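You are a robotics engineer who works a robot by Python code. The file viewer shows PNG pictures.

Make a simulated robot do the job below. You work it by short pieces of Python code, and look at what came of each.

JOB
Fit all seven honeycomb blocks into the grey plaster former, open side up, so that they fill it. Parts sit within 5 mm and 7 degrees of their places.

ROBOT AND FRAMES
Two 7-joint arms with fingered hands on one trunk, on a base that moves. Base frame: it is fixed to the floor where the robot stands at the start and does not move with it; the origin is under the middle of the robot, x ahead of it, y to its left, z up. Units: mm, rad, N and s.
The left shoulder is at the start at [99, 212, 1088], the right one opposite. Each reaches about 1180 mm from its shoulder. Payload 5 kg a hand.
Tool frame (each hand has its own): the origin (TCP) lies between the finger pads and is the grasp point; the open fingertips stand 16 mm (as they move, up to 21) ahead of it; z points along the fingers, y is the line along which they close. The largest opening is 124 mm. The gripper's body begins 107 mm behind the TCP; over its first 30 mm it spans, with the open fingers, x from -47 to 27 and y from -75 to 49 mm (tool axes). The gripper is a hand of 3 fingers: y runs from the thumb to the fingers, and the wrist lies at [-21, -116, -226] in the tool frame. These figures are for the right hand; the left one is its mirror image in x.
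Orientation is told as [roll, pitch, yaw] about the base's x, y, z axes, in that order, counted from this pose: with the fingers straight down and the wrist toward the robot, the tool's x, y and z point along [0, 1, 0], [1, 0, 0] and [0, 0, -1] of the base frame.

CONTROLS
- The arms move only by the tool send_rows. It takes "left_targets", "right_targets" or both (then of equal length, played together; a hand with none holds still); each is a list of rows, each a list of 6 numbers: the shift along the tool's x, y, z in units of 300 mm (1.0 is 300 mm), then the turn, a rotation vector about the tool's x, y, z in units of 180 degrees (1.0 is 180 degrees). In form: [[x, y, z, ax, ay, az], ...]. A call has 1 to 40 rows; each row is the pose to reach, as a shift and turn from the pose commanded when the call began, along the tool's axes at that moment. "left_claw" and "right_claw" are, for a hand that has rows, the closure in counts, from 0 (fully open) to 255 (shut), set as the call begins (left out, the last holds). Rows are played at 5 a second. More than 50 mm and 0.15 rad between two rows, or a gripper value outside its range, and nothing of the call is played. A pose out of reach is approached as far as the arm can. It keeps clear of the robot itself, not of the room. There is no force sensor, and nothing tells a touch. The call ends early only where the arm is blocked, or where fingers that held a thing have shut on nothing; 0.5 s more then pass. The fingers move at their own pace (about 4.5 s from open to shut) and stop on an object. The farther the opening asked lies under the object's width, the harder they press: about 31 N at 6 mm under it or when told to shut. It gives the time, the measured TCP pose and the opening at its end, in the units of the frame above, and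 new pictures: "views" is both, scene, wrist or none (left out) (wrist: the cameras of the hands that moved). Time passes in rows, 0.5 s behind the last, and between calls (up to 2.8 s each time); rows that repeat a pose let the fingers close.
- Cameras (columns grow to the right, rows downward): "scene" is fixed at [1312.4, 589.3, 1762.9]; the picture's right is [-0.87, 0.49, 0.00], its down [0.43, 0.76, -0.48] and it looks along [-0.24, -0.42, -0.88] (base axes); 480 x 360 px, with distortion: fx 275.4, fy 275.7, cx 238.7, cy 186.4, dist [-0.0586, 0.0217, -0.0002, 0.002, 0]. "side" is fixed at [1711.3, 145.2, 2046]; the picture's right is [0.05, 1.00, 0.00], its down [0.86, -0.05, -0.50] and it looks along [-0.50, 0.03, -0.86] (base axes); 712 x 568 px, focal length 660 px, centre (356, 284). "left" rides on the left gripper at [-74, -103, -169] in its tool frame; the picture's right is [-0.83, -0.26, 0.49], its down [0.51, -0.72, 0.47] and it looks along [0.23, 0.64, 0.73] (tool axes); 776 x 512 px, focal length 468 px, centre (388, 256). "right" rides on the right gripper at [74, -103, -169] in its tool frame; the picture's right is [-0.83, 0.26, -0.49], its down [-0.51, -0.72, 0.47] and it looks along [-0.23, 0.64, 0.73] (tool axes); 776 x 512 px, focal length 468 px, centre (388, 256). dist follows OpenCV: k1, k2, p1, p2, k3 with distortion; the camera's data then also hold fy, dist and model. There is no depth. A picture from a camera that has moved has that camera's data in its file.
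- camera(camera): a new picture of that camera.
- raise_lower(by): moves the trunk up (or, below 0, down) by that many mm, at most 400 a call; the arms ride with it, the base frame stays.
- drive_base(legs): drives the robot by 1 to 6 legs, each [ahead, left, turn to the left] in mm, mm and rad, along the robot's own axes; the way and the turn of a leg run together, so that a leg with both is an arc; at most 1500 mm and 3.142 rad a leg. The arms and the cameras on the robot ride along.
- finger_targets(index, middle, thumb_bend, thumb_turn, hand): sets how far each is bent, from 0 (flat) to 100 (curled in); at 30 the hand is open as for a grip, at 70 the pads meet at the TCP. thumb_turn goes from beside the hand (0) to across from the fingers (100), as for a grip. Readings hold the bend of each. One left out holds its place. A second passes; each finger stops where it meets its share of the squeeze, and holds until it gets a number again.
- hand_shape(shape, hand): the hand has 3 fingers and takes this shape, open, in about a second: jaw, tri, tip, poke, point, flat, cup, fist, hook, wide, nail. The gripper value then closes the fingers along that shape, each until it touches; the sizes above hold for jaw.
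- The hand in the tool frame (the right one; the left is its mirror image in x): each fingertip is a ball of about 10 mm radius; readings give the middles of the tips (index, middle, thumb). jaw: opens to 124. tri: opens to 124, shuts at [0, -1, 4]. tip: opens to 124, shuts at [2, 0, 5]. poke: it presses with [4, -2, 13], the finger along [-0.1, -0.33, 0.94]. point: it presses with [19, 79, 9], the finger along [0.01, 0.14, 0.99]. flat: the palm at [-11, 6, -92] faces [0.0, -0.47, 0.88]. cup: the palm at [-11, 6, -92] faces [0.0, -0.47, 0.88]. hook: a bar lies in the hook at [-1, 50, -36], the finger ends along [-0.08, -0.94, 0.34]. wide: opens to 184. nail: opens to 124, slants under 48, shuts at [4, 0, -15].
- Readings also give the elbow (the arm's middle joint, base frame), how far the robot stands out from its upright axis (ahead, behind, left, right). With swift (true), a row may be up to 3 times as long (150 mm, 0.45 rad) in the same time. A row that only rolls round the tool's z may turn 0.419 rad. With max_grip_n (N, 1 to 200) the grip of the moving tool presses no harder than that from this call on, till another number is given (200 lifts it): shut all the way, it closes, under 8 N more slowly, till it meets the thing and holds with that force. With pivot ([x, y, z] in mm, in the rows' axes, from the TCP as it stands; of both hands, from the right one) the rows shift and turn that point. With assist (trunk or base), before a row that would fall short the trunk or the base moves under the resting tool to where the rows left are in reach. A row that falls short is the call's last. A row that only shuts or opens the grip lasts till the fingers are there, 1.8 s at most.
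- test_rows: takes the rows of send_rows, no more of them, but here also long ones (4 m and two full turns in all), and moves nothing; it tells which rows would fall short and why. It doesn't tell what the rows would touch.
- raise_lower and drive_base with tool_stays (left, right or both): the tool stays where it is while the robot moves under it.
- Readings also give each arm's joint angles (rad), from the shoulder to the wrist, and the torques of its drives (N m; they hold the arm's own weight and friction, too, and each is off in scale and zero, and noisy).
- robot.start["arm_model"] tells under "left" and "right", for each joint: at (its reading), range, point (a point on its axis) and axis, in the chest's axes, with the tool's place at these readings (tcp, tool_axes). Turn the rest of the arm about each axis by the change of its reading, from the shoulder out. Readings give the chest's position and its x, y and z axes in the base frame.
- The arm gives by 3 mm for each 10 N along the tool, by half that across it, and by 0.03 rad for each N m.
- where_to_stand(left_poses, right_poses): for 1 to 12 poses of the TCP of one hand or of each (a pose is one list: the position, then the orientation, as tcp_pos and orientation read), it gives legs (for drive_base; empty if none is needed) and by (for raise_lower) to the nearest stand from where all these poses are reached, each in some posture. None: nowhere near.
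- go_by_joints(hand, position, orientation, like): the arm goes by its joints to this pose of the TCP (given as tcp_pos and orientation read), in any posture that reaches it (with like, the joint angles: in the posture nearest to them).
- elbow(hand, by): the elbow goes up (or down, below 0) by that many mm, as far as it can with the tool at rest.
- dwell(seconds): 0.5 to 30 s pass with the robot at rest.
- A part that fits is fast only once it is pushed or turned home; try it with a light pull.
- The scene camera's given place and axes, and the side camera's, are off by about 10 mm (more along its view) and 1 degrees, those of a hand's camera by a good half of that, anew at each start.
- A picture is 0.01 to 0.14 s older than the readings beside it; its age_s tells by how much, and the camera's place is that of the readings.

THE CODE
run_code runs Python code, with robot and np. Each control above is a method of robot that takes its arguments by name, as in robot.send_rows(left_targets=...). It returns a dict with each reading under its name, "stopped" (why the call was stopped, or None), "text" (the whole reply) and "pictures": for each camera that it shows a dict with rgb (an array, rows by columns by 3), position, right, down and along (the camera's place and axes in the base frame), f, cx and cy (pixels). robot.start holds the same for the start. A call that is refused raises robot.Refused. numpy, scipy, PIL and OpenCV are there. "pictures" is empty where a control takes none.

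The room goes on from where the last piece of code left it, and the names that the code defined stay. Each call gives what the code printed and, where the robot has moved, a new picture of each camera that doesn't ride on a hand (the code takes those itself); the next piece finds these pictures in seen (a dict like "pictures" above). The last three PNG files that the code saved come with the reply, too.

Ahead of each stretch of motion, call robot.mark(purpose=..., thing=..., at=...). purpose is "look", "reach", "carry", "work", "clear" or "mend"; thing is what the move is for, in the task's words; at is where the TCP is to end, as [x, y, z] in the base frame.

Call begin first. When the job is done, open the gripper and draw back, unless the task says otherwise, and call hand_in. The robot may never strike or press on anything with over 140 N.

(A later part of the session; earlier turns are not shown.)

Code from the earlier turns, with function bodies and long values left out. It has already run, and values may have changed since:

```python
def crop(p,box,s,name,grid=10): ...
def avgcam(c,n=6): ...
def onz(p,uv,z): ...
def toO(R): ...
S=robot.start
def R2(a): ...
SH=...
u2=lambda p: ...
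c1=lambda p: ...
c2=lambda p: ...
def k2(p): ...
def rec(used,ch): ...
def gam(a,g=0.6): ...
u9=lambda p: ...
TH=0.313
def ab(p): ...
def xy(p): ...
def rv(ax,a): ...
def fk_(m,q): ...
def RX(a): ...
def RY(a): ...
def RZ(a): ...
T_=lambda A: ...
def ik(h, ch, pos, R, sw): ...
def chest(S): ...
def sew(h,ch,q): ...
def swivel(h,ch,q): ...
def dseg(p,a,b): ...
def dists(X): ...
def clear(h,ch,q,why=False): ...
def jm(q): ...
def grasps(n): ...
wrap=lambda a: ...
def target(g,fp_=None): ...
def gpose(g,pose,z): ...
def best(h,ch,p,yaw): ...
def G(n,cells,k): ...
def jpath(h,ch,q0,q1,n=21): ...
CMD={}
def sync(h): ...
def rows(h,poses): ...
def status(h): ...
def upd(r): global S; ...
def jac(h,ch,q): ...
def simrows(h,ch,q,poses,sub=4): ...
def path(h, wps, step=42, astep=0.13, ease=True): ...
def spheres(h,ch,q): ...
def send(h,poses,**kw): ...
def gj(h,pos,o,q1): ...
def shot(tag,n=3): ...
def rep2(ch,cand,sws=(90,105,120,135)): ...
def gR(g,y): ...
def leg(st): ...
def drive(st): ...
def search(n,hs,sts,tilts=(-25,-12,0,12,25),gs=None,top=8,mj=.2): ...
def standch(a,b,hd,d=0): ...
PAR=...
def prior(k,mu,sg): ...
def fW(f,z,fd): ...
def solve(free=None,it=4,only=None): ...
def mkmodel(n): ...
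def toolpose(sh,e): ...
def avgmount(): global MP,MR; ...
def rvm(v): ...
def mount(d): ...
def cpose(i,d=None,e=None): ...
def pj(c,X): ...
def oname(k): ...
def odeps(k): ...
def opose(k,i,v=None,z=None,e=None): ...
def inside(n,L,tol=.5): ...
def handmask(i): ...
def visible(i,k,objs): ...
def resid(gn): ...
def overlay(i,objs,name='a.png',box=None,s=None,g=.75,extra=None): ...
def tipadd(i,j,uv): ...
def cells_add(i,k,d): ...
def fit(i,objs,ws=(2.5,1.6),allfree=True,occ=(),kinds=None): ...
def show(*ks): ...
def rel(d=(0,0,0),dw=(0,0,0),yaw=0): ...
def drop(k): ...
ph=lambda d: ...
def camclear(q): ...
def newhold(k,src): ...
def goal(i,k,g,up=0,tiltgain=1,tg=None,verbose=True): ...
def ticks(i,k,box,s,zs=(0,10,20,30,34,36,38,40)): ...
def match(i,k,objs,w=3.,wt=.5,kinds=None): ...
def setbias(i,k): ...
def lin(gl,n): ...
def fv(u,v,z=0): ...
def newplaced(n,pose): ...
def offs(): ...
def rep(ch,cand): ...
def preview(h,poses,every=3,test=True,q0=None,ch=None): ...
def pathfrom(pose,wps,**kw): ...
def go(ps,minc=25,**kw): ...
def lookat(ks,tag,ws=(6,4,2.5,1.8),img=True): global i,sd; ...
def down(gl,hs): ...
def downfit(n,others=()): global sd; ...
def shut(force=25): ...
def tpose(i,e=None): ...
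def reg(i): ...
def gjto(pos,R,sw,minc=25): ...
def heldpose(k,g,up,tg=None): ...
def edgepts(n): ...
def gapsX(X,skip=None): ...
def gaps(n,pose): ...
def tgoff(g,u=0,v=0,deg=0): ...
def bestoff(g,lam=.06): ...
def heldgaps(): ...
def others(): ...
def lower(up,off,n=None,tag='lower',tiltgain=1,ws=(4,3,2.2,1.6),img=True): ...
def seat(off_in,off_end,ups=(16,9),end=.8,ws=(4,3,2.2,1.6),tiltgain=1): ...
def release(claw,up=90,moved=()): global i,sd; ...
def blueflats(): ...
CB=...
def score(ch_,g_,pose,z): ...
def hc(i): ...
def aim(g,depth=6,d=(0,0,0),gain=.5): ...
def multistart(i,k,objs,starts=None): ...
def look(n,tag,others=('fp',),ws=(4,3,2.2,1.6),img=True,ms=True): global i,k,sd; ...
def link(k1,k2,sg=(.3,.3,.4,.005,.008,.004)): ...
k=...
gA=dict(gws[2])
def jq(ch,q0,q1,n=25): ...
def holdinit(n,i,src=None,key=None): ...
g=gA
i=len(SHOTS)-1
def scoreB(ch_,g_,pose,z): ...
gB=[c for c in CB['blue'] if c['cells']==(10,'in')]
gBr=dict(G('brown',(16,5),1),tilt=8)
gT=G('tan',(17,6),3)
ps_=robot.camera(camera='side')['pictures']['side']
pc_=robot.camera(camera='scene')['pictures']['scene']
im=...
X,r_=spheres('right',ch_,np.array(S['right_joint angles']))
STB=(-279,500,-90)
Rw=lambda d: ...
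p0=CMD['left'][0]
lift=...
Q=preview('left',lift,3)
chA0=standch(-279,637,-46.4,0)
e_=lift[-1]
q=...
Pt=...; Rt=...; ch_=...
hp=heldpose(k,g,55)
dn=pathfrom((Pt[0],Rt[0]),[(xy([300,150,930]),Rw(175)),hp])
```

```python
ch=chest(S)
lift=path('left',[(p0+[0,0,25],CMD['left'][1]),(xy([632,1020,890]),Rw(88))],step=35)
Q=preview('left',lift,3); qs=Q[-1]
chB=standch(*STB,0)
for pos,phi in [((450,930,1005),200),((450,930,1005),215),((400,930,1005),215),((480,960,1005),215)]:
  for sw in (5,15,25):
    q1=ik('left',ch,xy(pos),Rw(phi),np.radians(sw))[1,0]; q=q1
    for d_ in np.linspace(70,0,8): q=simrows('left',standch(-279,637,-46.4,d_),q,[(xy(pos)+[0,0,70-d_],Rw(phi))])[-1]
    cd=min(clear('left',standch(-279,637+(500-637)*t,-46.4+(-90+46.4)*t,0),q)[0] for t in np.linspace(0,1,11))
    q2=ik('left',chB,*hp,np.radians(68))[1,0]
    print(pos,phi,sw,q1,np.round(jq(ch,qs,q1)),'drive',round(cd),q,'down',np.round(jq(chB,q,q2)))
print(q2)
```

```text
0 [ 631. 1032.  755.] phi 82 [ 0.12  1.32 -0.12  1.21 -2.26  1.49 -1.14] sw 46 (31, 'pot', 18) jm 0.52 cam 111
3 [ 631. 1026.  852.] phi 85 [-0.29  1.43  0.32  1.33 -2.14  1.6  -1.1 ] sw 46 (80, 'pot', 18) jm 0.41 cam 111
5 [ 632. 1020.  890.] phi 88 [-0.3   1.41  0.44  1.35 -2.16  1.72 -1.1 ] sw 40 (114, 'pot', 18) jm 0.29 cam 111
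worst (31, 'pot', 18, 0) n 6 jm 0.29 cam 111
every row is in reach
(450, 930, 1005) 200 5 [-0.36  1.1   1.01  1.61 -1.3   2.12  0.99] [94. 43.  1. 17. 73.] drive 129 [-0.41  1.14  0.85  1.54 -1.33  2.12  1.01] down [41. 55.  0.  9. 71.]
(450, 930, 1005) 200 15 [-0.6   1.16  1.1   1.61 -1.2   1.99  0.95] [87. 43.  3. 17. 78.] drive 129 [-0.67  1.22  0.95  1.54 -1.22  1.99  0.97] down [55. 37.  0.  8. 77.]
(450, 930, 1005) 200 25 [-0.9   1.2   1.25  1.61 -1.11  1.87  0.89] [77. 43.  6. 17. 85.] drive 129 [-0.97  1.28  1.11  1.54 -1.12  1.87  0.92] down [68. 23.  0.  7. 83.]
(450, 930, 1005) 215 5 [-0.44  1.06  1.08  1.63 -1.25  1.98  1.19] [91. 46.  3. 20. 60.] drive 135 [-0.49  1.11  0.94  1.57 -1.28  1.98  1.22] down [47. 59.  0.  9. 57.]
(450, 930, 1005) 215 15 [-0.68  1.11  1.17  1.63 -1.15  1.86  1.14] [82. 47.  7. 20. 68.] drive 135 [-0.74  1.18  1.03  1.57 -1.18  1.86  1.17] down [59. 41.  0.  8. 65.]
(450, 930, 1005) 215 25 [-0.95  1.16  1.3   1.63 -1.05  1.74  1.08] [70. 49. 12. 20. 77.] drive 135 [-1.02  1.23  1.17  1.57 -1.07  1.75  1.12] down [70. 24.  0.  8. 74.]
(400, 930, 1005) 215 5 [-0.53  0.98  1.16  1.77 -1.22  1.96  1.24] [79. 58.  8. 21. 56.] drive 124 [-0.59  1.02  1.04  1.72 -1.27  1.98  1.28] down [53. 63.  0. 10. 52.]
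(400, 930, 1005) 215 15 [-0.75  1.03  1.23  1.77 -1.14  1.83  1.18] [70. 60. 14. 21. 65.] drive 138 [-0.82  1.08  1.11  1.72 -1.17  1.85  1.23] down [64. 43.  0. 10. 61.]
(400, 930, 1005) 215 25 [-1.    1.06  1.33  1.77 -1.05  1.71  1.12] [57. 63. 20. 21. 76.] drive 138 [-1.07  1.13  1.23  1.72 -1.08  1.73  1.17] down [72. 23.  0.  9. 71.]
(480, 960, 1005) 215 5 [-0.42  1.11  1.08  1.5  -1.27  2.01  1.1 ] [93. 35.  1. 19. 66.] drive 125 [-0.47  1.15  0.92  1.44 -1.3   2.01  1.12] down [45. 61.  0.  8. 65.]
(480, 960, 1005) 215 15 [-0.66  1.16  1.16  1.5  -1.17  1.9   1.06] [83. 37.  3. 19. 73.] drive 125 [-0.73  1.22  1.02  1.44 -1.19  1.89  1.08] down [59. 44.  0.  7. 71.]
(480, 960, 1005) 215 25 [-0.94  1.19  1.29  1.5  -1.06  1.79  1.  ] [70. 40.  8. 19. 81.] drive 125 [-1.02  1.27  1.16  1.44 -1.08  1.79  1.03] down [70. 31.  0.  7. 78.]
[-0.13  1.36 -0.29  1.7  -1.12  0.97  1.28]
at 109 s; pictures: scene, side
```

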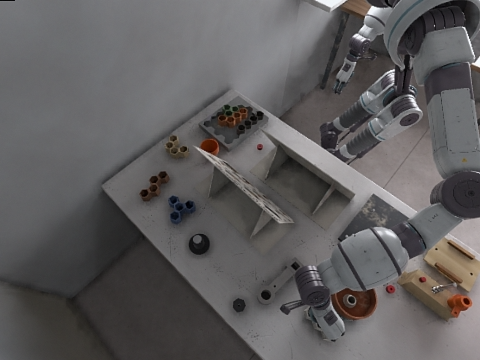

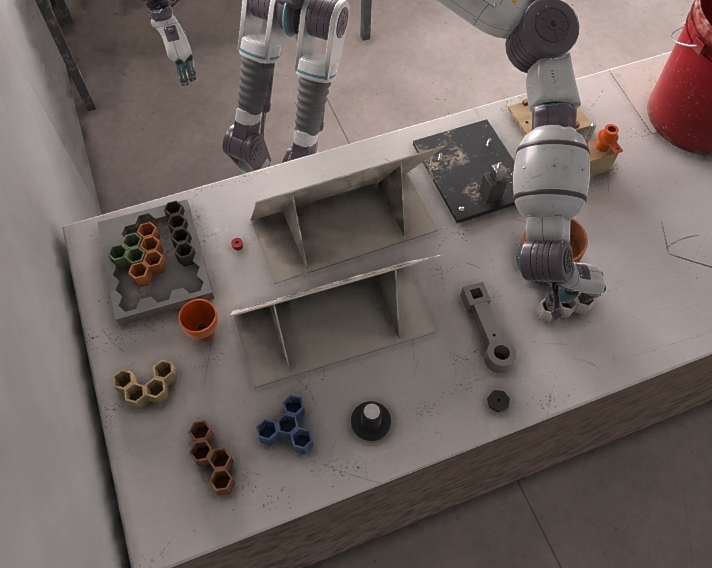

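```python
robot.mark(purpose='carry',thing='white honeycomb block',at=heldpose(k,g,0)[0].tolist())
go(lift,minc=20)
look('white','lift',others=())
assert S['left_finger_gap']>42 and abs(PAR[k][4]+.118)<.1
pos=xy([450,930,1005]); q1=ik('left',chest(S),pos,Rw(200),np.radians(22))[1,0]; r_=jq(chest(S),np.array(S['left_joint angles']),q1); print(np.round(r_)); assert r_[0]>60 and r_[2]<25
r=gj('left',pos,toO(Rw(200)),q1); assert not r['stopped']
r=upd(robot.raise_lower(by=68)); sync('left'); sync('right'); print(r['stopped']); status('left'); print(ab(S['right_elbow']).round(),ab(S['right_tcp_pos']).round())
q=np.array(S['left_joint angles']); print([clear('left',standch(-279,637+(500-637)*t,-46.4+(-90+46.4)*t,0),q,True) for t in np.linspace(0,1,6)])
```

```text
t 111.0 stop None tcp [1045.   666.2  891. ] ab [ 631. 1021.  891.] o [0.126, -0.003, 1.847] err [-1.22  0.16  1.  ] gap 44.6
  q [-0.29  1.4   0.44  1.36 -2.18  1.74 -1.11] sw 39 elbow [ 244. 1083. 1230.] chest [-254.  613. 1309.] pitch 0.368 (115, 'pot', 18, 0)
shot 35 white lift
multistart score 124
  35 h_white_2 141 mad 0.09 inl 0.98 [-1.4465, -42.4425, -6.4311, 0.0021, -0.119, 1.5938] [0.47 0.4 ]
[80. 42.  5. 17. 83.]
t 114.3 stop None tcp [ 900.4  524.  1005.6] ab [ 450.  930. 1006.] o [0.117, 0.0, -2.48] err [-0.38 -0.38  0.6 ] gap 44.6
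  q [-0.8   1.19  1.2   1.62 -1.14  1.92  0.92] sw 22 elbow [ 152. 1155. 1231.] chest [-255.  613. 1309.] pitch 0.368 (129, 'board1', 18, 0)
None
t 115.7 stop None tcp [ 900.1  525.3 1071.8] ab [ 450.  931. 1072.] o [0.12, -0.005, -2.483] err [0. 0. 0.] gap 44.6
  q [-0.61  1.21  0.92  1.55 -1.23  2.01  0.98] sw 26 elbow [ 154. 1153. 1254.] chest [-285.  647. 1377.] pitch 0.146 (173, 'board1', 18, 0)
[-888.  425. 1263.] [-510.  419.  700.]
[(175, 'board1', 18, 0), (149, 'board2', 19, 0), (137, 'board2', 19, 0), (137, 'board2', 19, 0), (137, 'board2', 19, 0), (128, 'wall', 11, 0)]
at 116 s; pictures: scene, side, hand.png, a.png
```

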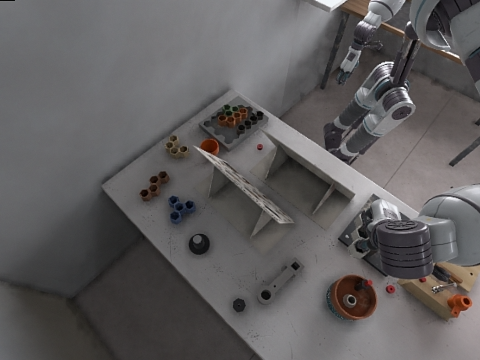

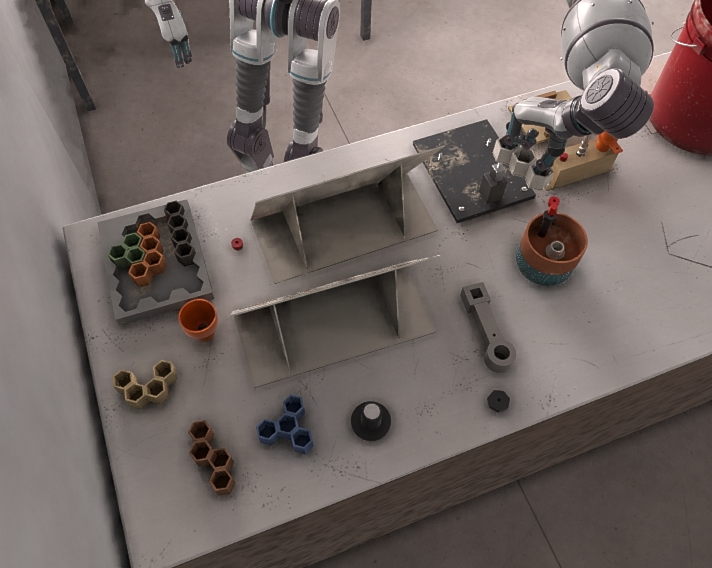

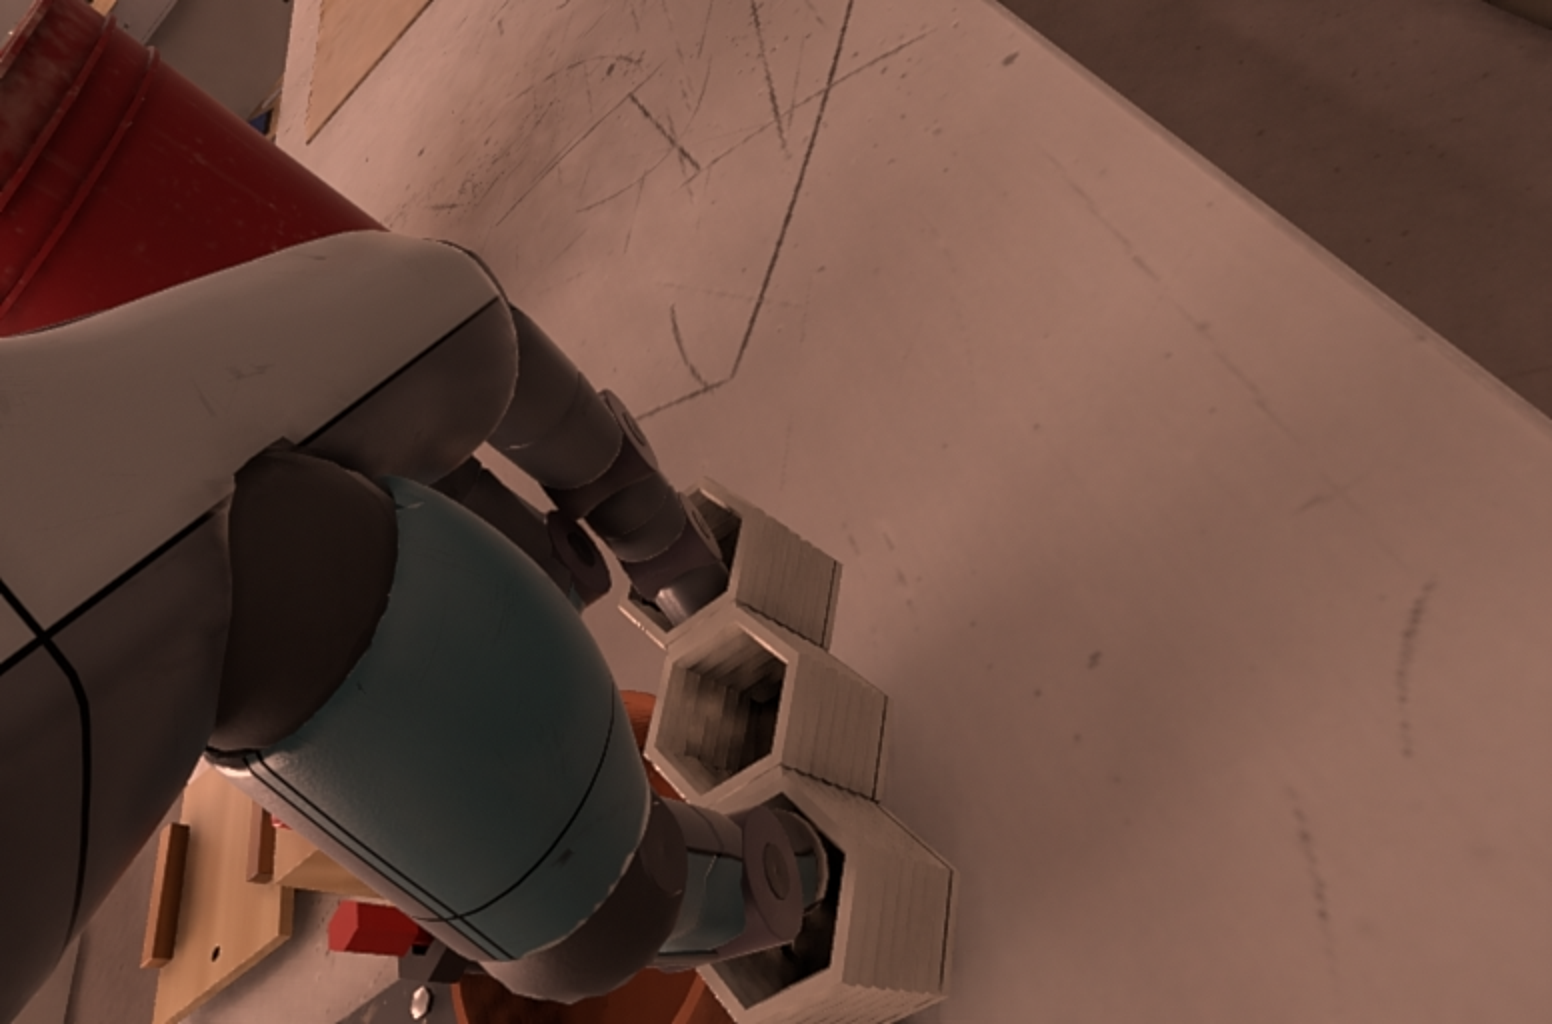

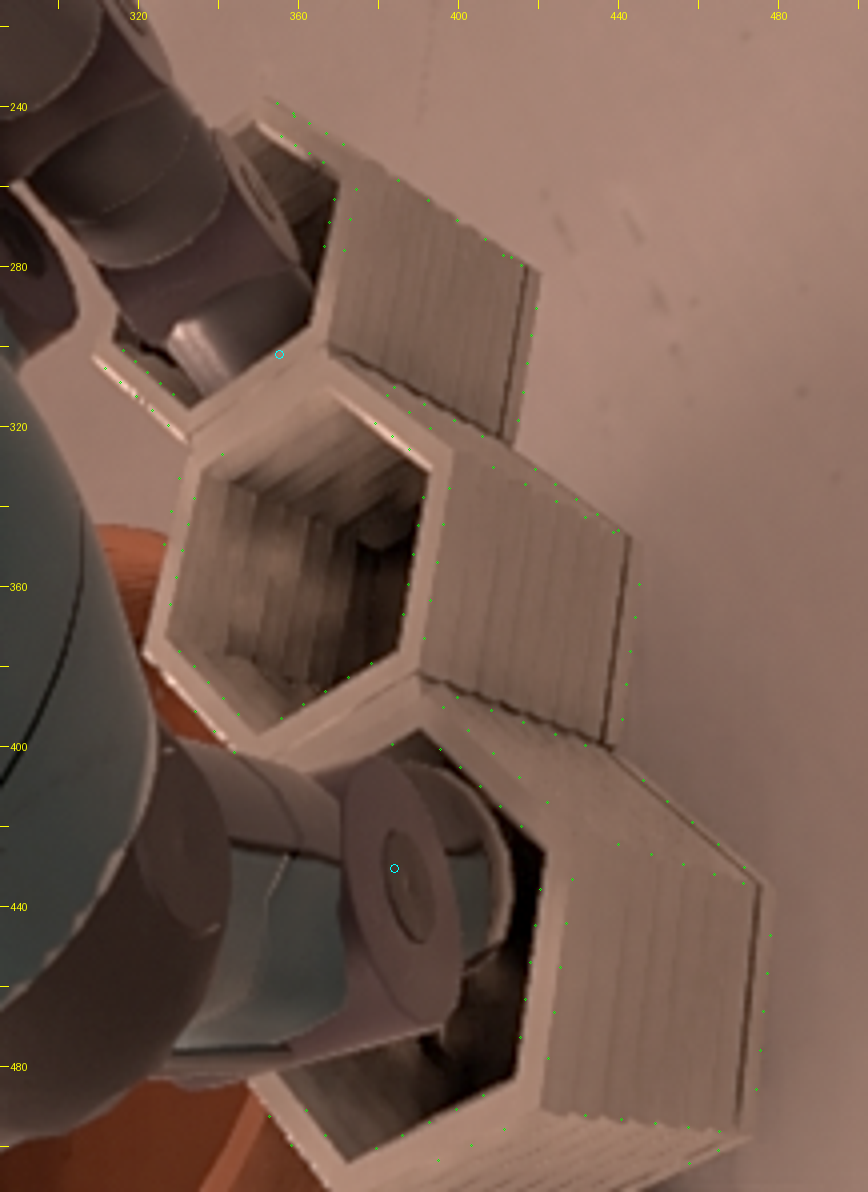

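```python
def legs(sts):
    x,y_,hd=S['robot x, y, heading']; out=[]
    for st in sts:
        d=(xy(st[:2])-[x,y_])@R2(hd); th=wrap(TH+np.radians(st[2])-hd)
        if abs(th)>1e-3: d=np.linalg.solve(np.array([[np.sin(th),-(1-np.cos(th))],[1-np.cos(th),np.sin(th)]])/th,d)
        out.append([float(d[0]),float(d[1]),float(th)]); x,y_=xy(st[:2]); hd+=th
    return out
L=legs([(-288,570,-68),(-283,500,-90)]); print(L)
r=upd(robot.drive_base(legs=L)); sync('left'); sync('right')
x,y_,hd=S['robot x, y, heading']; print('at',ab([x,y_]),np.degrees(hd-TH),r['stopped'],r['stands out']); status('left')
hp=heldpose(k,g,55); q2=ik('left',chest(S),*hp,np.radians(68))[1,0]; print(q2,np.round(jq(chest(S),np.array(S['left_joint angles']),q2)))
Qj,E,Pt,Rt=jpath('left',chest(S),np.array(S['left_joint angles']),q2,9); print(ab(Pt).round())
```

```text
[[51.55884729485364, -43.69839284787626, -0.37682389135614436], [70.0977738051386, -8.500617903460476, -0.38397243543875215]]
at [-282.09  502.79] -89.89707805602616 None [386.0, 358.0, 911.0, 684.0]
t 119.0 stop None tcp [1119.1 -159.6 1072.9] ab [ 447.  212. 1073.] o [0.12, -0.003, 3.044] err [0. 0. 0.] gap 44.4
  q [-0.61  1.21  0.92  1.55 -1.23  2.01  0.98] sw 26 elbow [ 388.  579. 1253.] chest [-282.  512. 1377.] pitch 0.146 (131, 'wall', 11, 0)
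[-0.12  1.36 -0.3   1.69 -1.1   0.96  1.28] [53. 40.  0.  8. 76.]
clear (53, 'wall', 11, 5) dev 40.0 minz 802.0
[[ 447.  212. 1073.]
 [ 418.  179. 1035.]
 [ 388.  152.  998.]
 [ 357.  131.  962.]
 [ 328.  116.  928.]
 [ 300.  106.  894.]
 [ 275.  103.  862.]
 [ 254.  104.  831.]
 [ 236.  111.  802.]]
at 119 s; pictures: scene, side
```

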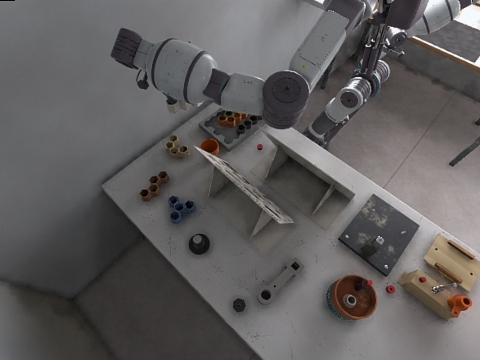

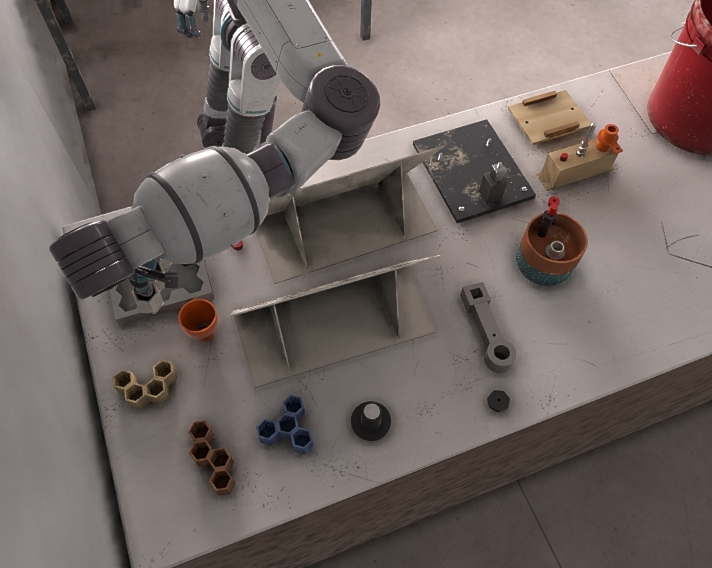

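```python
r=gj('left',hp[0],toO(hp[1]),q2); assert not r['stopped']
look('white','hover',others(),ws=(6,4,3,2.2,1.6)); goal(i,k,g); heldgaps(); bo=bestoff(g); print(PAR['e%d'%i]); offs()
```

```text
t 122.1 stop None tcp [ 948.9 -320.1  801.9] ab [236. 112. 802.] o [0.12, -0.005, -2.847] err [-0.21  0.23  0.17] gap 44.3
  q [-0.11  1.35 -0.3   1.69 -1.11  0.96  1.29] sw 68 elbow [ 395.  494. 1258.] chest [-282.  513. 1378.] pitch 0.144 (75, 'wall', 11, 0)
shot 36 white hover
multistart score 128
  36 h_white_3 143 mad 0.09 inl 0.99 [-2.1741, -42.7509, -6.163, -0.0055, -0.1205, 1.5677] [0.46 0.41]
  36 fp 146 mad 0.07 inl 0.99 [747.5221, -222.4167, 0.274] [0.15 0.19]
  36 p_orange_2 229 mad 0.09 inl 1.00 [918.543, -286.479, 2.3624] [0.23 0.24]
  36 p_green_1 124 mad 0.08 inl 1.00 [836.747, -309.9807, -0.7654] [0.3  0.31]
  36 p_black_0 235 mad 0.15 inl 1.00 [746.8464, -222.2663, 0.2736] [0.24 0.3 ]
block off (former axes) [ 0.36 -1.11] height over seat 54.9 rot deg [ 0.13 -0.51 -1.37]
foot gaps {'wall': -1.1, 'orange': 4.0, 'green': 2.9} foot over floor 54.4..55.5 torques [12.77, 34.84, 13.58, 1.73, 0.8, -0.34, 0.13]
best off [0. 0. 0.] {'wall': 1.1, 'orange': 3.2, 'green': 2.8}
[ 0.32 -1.07  0.11 -0.3  -0.31  0.36]
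   orange off [0.47 1.46] deg -0.34
   green off [-0.7   0.85] deg 0.45
   black off [-0.61  0.3 ] deg -0.02
at 122 s; pictures: scene, side, hand.png, a.png
```

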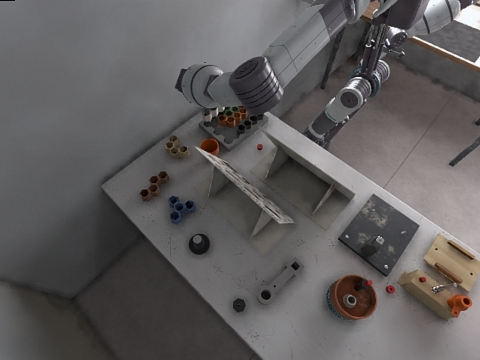

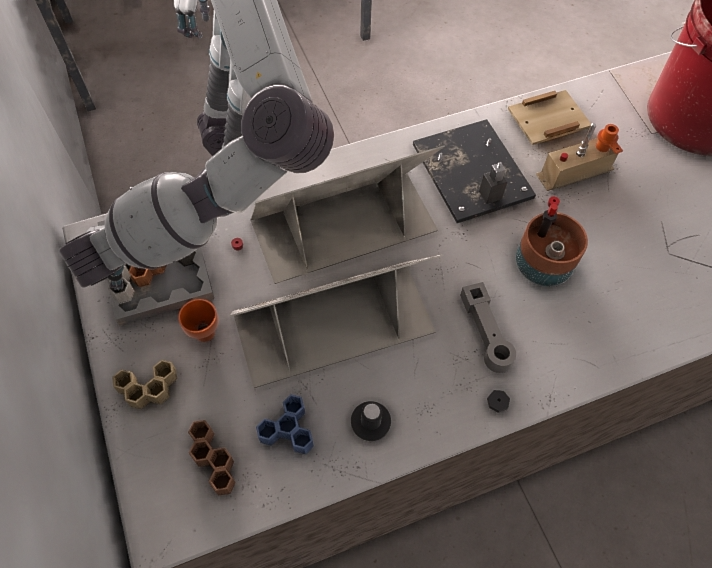

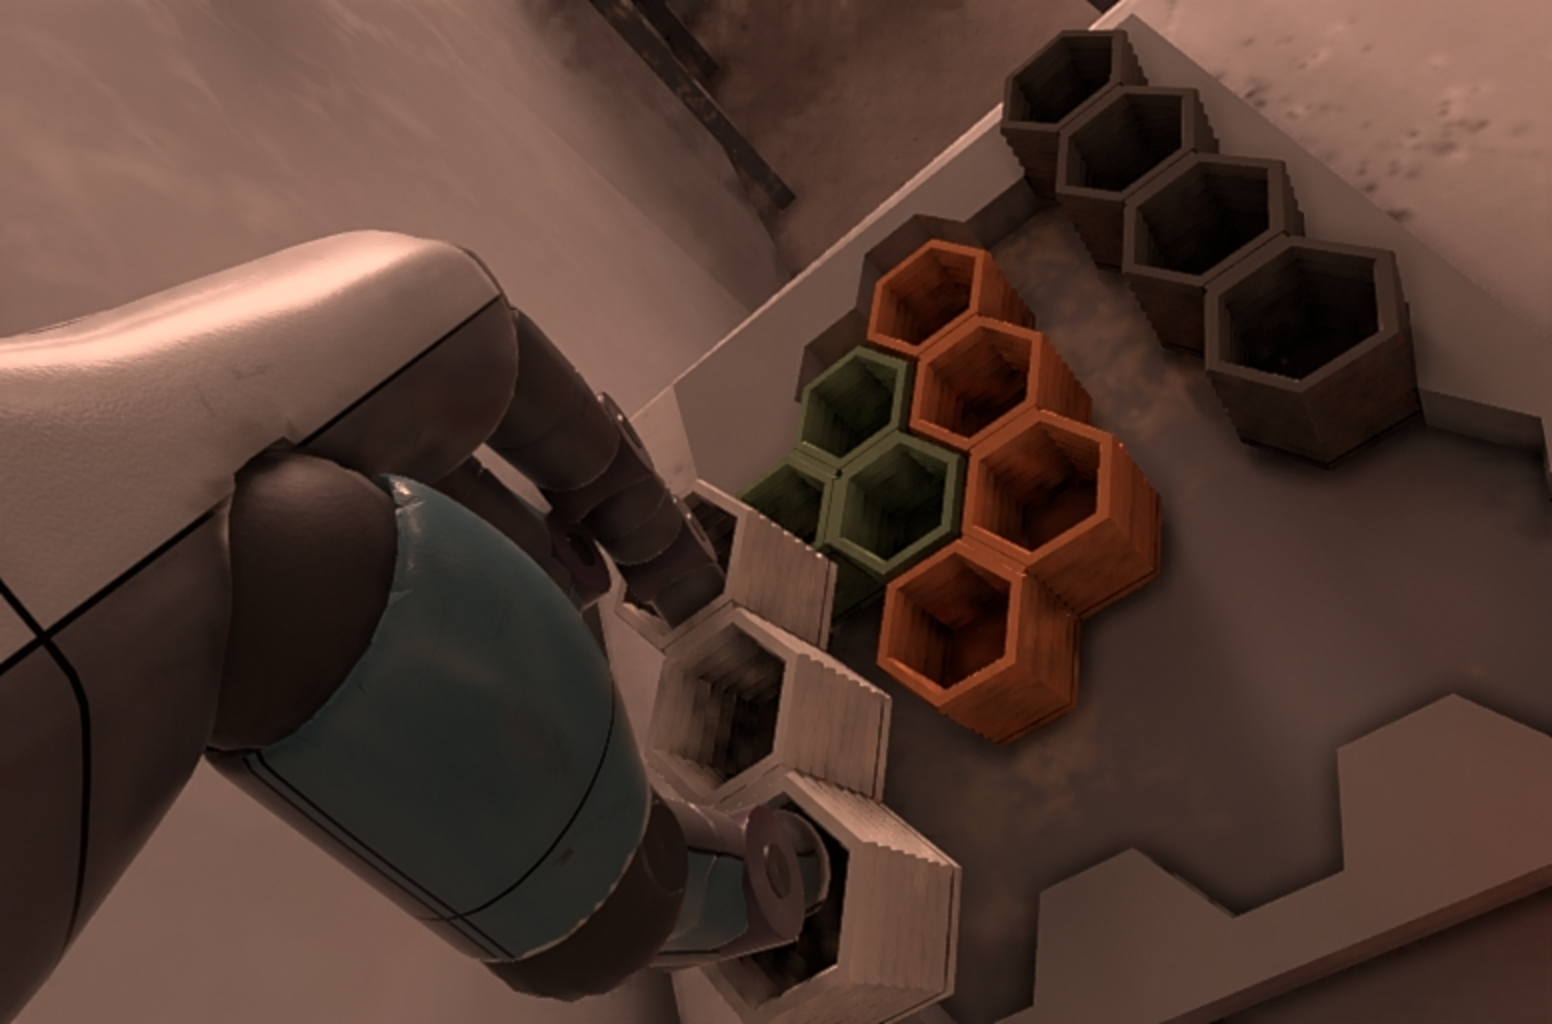

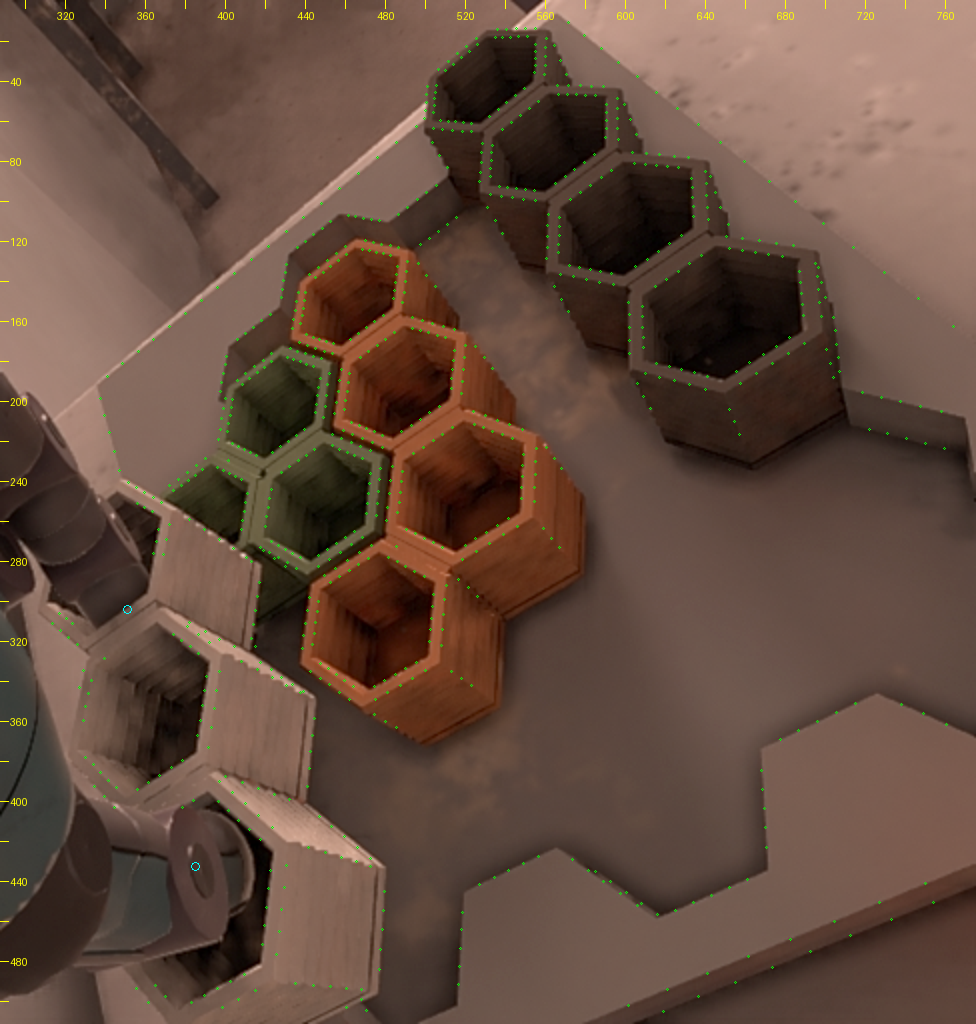

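```python
bo=(-.7,.4,0); print(gaps('white',tgoff(g,*bo)))
lower(23,bo)
```

```text
{'wall': 1.0964101615137096, 'orange': 2.507105894151703, 'green': 2.1123133519999904}
t 123.2 stop None tcp [ 948.  -318.5  769.6] ab [235. 114. 770.] o [0.12, 0.009, -2.869] err [ 0.51  0.69 -0.19] gap 44.3
  q [-0.06  1.29 -0.35  1.64 -1.18  0.99  1.27] sw 65 elbow [ 389.  495. 1225.] chest [-281.  513. 1378.] pitch 0.144 (75, 'wall', 11, 0)
shot 37 white lower
multistart score 124
  37 h_white_4 136 mad 0.09 inl 1.00 [-2.2265, -42.8509, -6.4265, -0.0038, -0.1193, 1.5677] [0.45 0.39]
  37 fp 146 mad 0.10 inl 0.97 [747.5463, -222.4108, 0.2739] [0.14 0.19]
  37 p_orange_2 225 mad 0.10 inl 1.00 [918.5684, -286.5508, 2.3622] [0.21 0.2 ]
  37 p_green_1 118 mad 0.10 inl 1.00 [836.756, -310.0366, -0.7652] [0.25 0.26]
  37 p_black_0 197 mad 0.15 inl 0.99 [746.8621, -222.2994, 0.2732] [0.22 0.26]
block off (former axes) [-0.34  1.32] height over seat 22.6 rot deg [ 0.01  0.3  -0.11]
foot gaps {'wall': 0.0, 'orange': 1.9, 'green': 2.4} foot over floor 22.3..22.9 torques [12.23, 34.91, 12.82, 2.84, 0.76, -0.3, 0.23]
at 123 s; pictures: scene, side, hand.png, a.png
```

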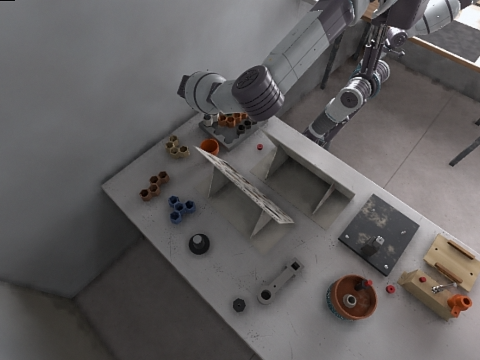

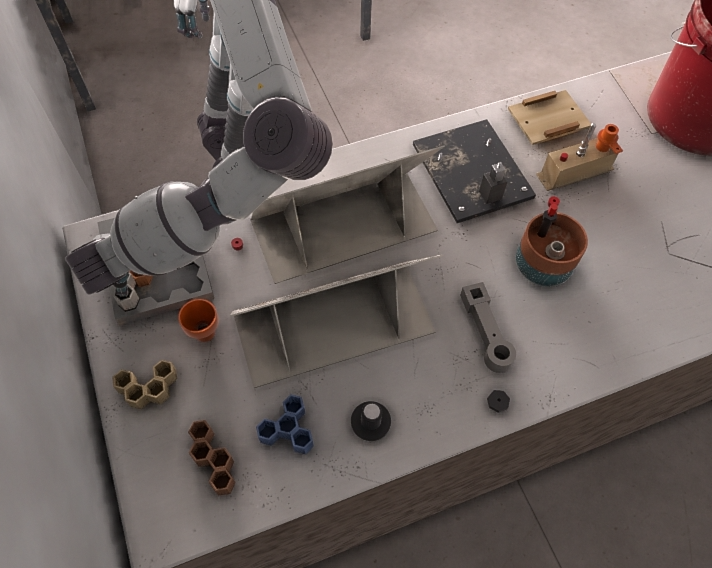

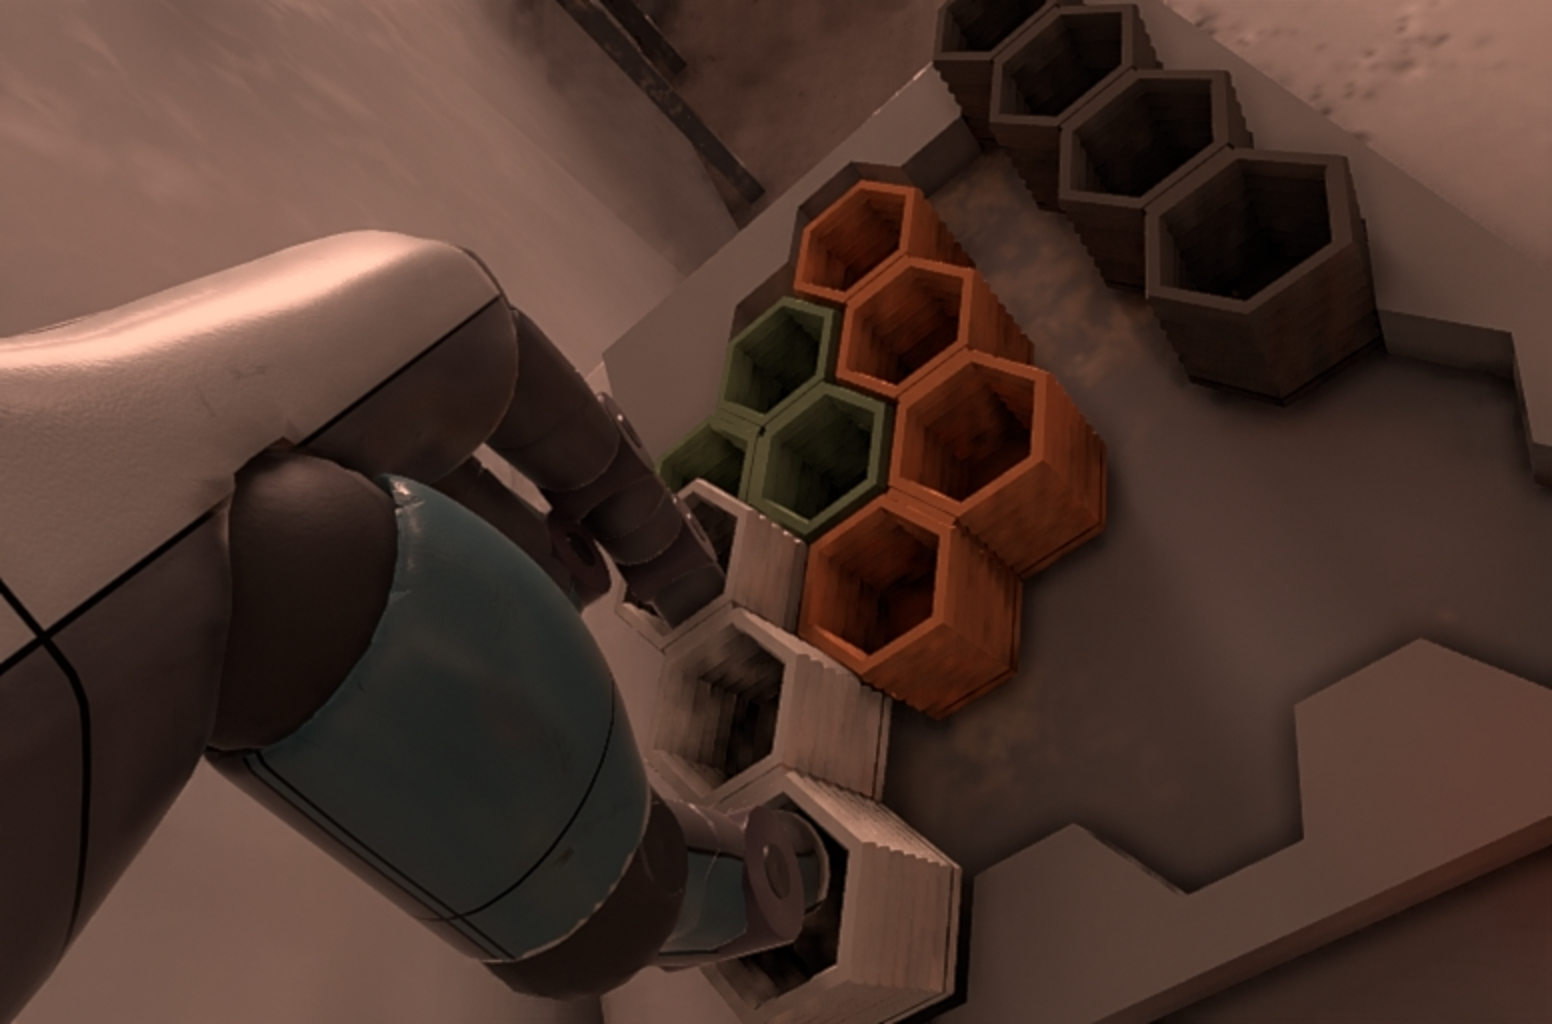

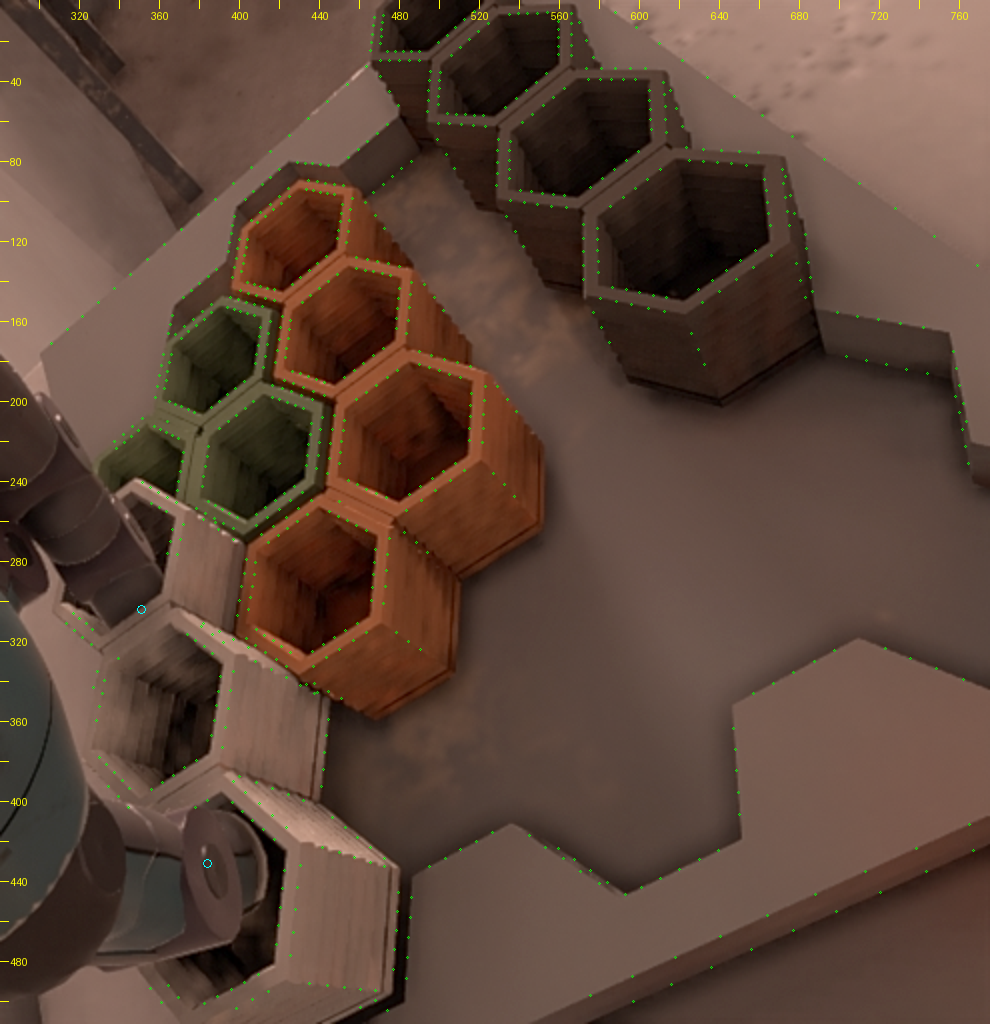

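```python
def hos():
    to,Ro=opose(k,i); c0=to+Ro@np.r_[SH[oname(k)].mean(0)*42,-20]; return c0[2]+20-PAR['zp'][0]
def tiltdeg():
    to,Ro=opose(k,i); return np.degrees(np.arccos(min(1,Ro[2,2])))
bo=(-.7,.3,0)
lower(14,bo,n=3,tiltgain=.5)
if hos()<15.5 and tiltdeg()<1.5:
    seat((-.3,0,0),(0,-.2,0),ups=(8,),end=1.2,tiltgain=.5)
```

```text
t 124.2 stop None tcp [ 948.2 -318.8  761.2] ab [235. 113. 761.] o [0.12, 0.009, -2.869] err [0.75 1.48 0.01] gap 44.2
  q [-0.04  1.27 -0.36  1.63 -1.19  1.    1.26] sw 64 elbow [ 386.  495. 1212.] chest [-282.  513. 1378.] pitch 0.144 (73, 'wall', 11, 0)
shot 38 white lower
multistart score 99
  38 h_white_5 116 mad 0.11 inl 1.00 [-2.2617, -42.9577, -6.8026, 0.0005, -0.1269, 1.5671] [0.66 0.6 ]
  38 fp 140 mad 0.07 inl 0.97 [747.5242, -222.406, 0.2739] [0.14 0.19]
  38 p_orange_2 227 mad 0.10 inl 1.00 [918.5707, -286.5523, 2.3621] [0.19 0.19]
  38 p_green_1 119 mad 0.08 inl 1.00 [836.7527, -310.0332, -0.7651] [0.23 0.23]
  38 p_black_0 176 mad 0.13 inl 0.99 [746.8484, -222.3093, 0.2731] [0.21 0.25]
block off (former axes) [-0.3   0.85] height over seat 14.7 rot deg [-0.49  0.45 -0.12]
foot gaps {'wall': 0.2, 'orange': 2.2, 'green': 2.7} foot over floor 14.0..15.4 torques [12.74, 34.85, 12.98, 3.04, 0.84, -0.39, 0.18]
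t 125.2 stop None tcp [ 949.1 -319.9  747.8] ab [236. 112. 748.] o [0.12, 0.0, -2.874] err [1.03 1.24 0.09] gap 44.3
  q [-0.02  1.24 -0.38  1.59 -1.2   1.02  1.24] sw 63 elbow [ 375.  491. 1200.] chest [-283.  514. 1376.] pitch 0.144 (72, 'wall', 11, 0)
shot 39 white seat
multistart score 88
  39 h_white_6 102 mad 0.15 inl 0.98 [-2.7293, -43.0011, -6.719, -0.0022, -0.1434, 1.5621] [0.73 0.66]
  39 fp 142 mad 0.08 inl 0.99 [747.5073, -222.3939, 0.2742] [0.14 0.19]
  39 p_orange_2 227 mad 0.11 inl 1.00 [918.5982, -286.4994, 2.3624] [0.19 0.18]
  39 p_green_1 118 mad 0.08 inl 1.00 [836.7849, -309.9901, -0.7649] [0.22 0.22]
  39 p_black_0 137 mad 0.11 inl 0.99 [746.8427, -222.3211, 0.2736] [0.2  0.24]
block off (former axes) [0.38 0.17] height over seat 1.6 rot deg [-1.36 -0.41 -0.09]
foot gaps {'wall': 0.3, 'orange': 2.7, 'green': 3.2} foot over floor 1.1..2.2 torques [14.29, 33.04, 13.6, 3.97, 1.16, -1.19, 0.04]
at 125 s; pictures: scene, side, hand.png, a.png
```

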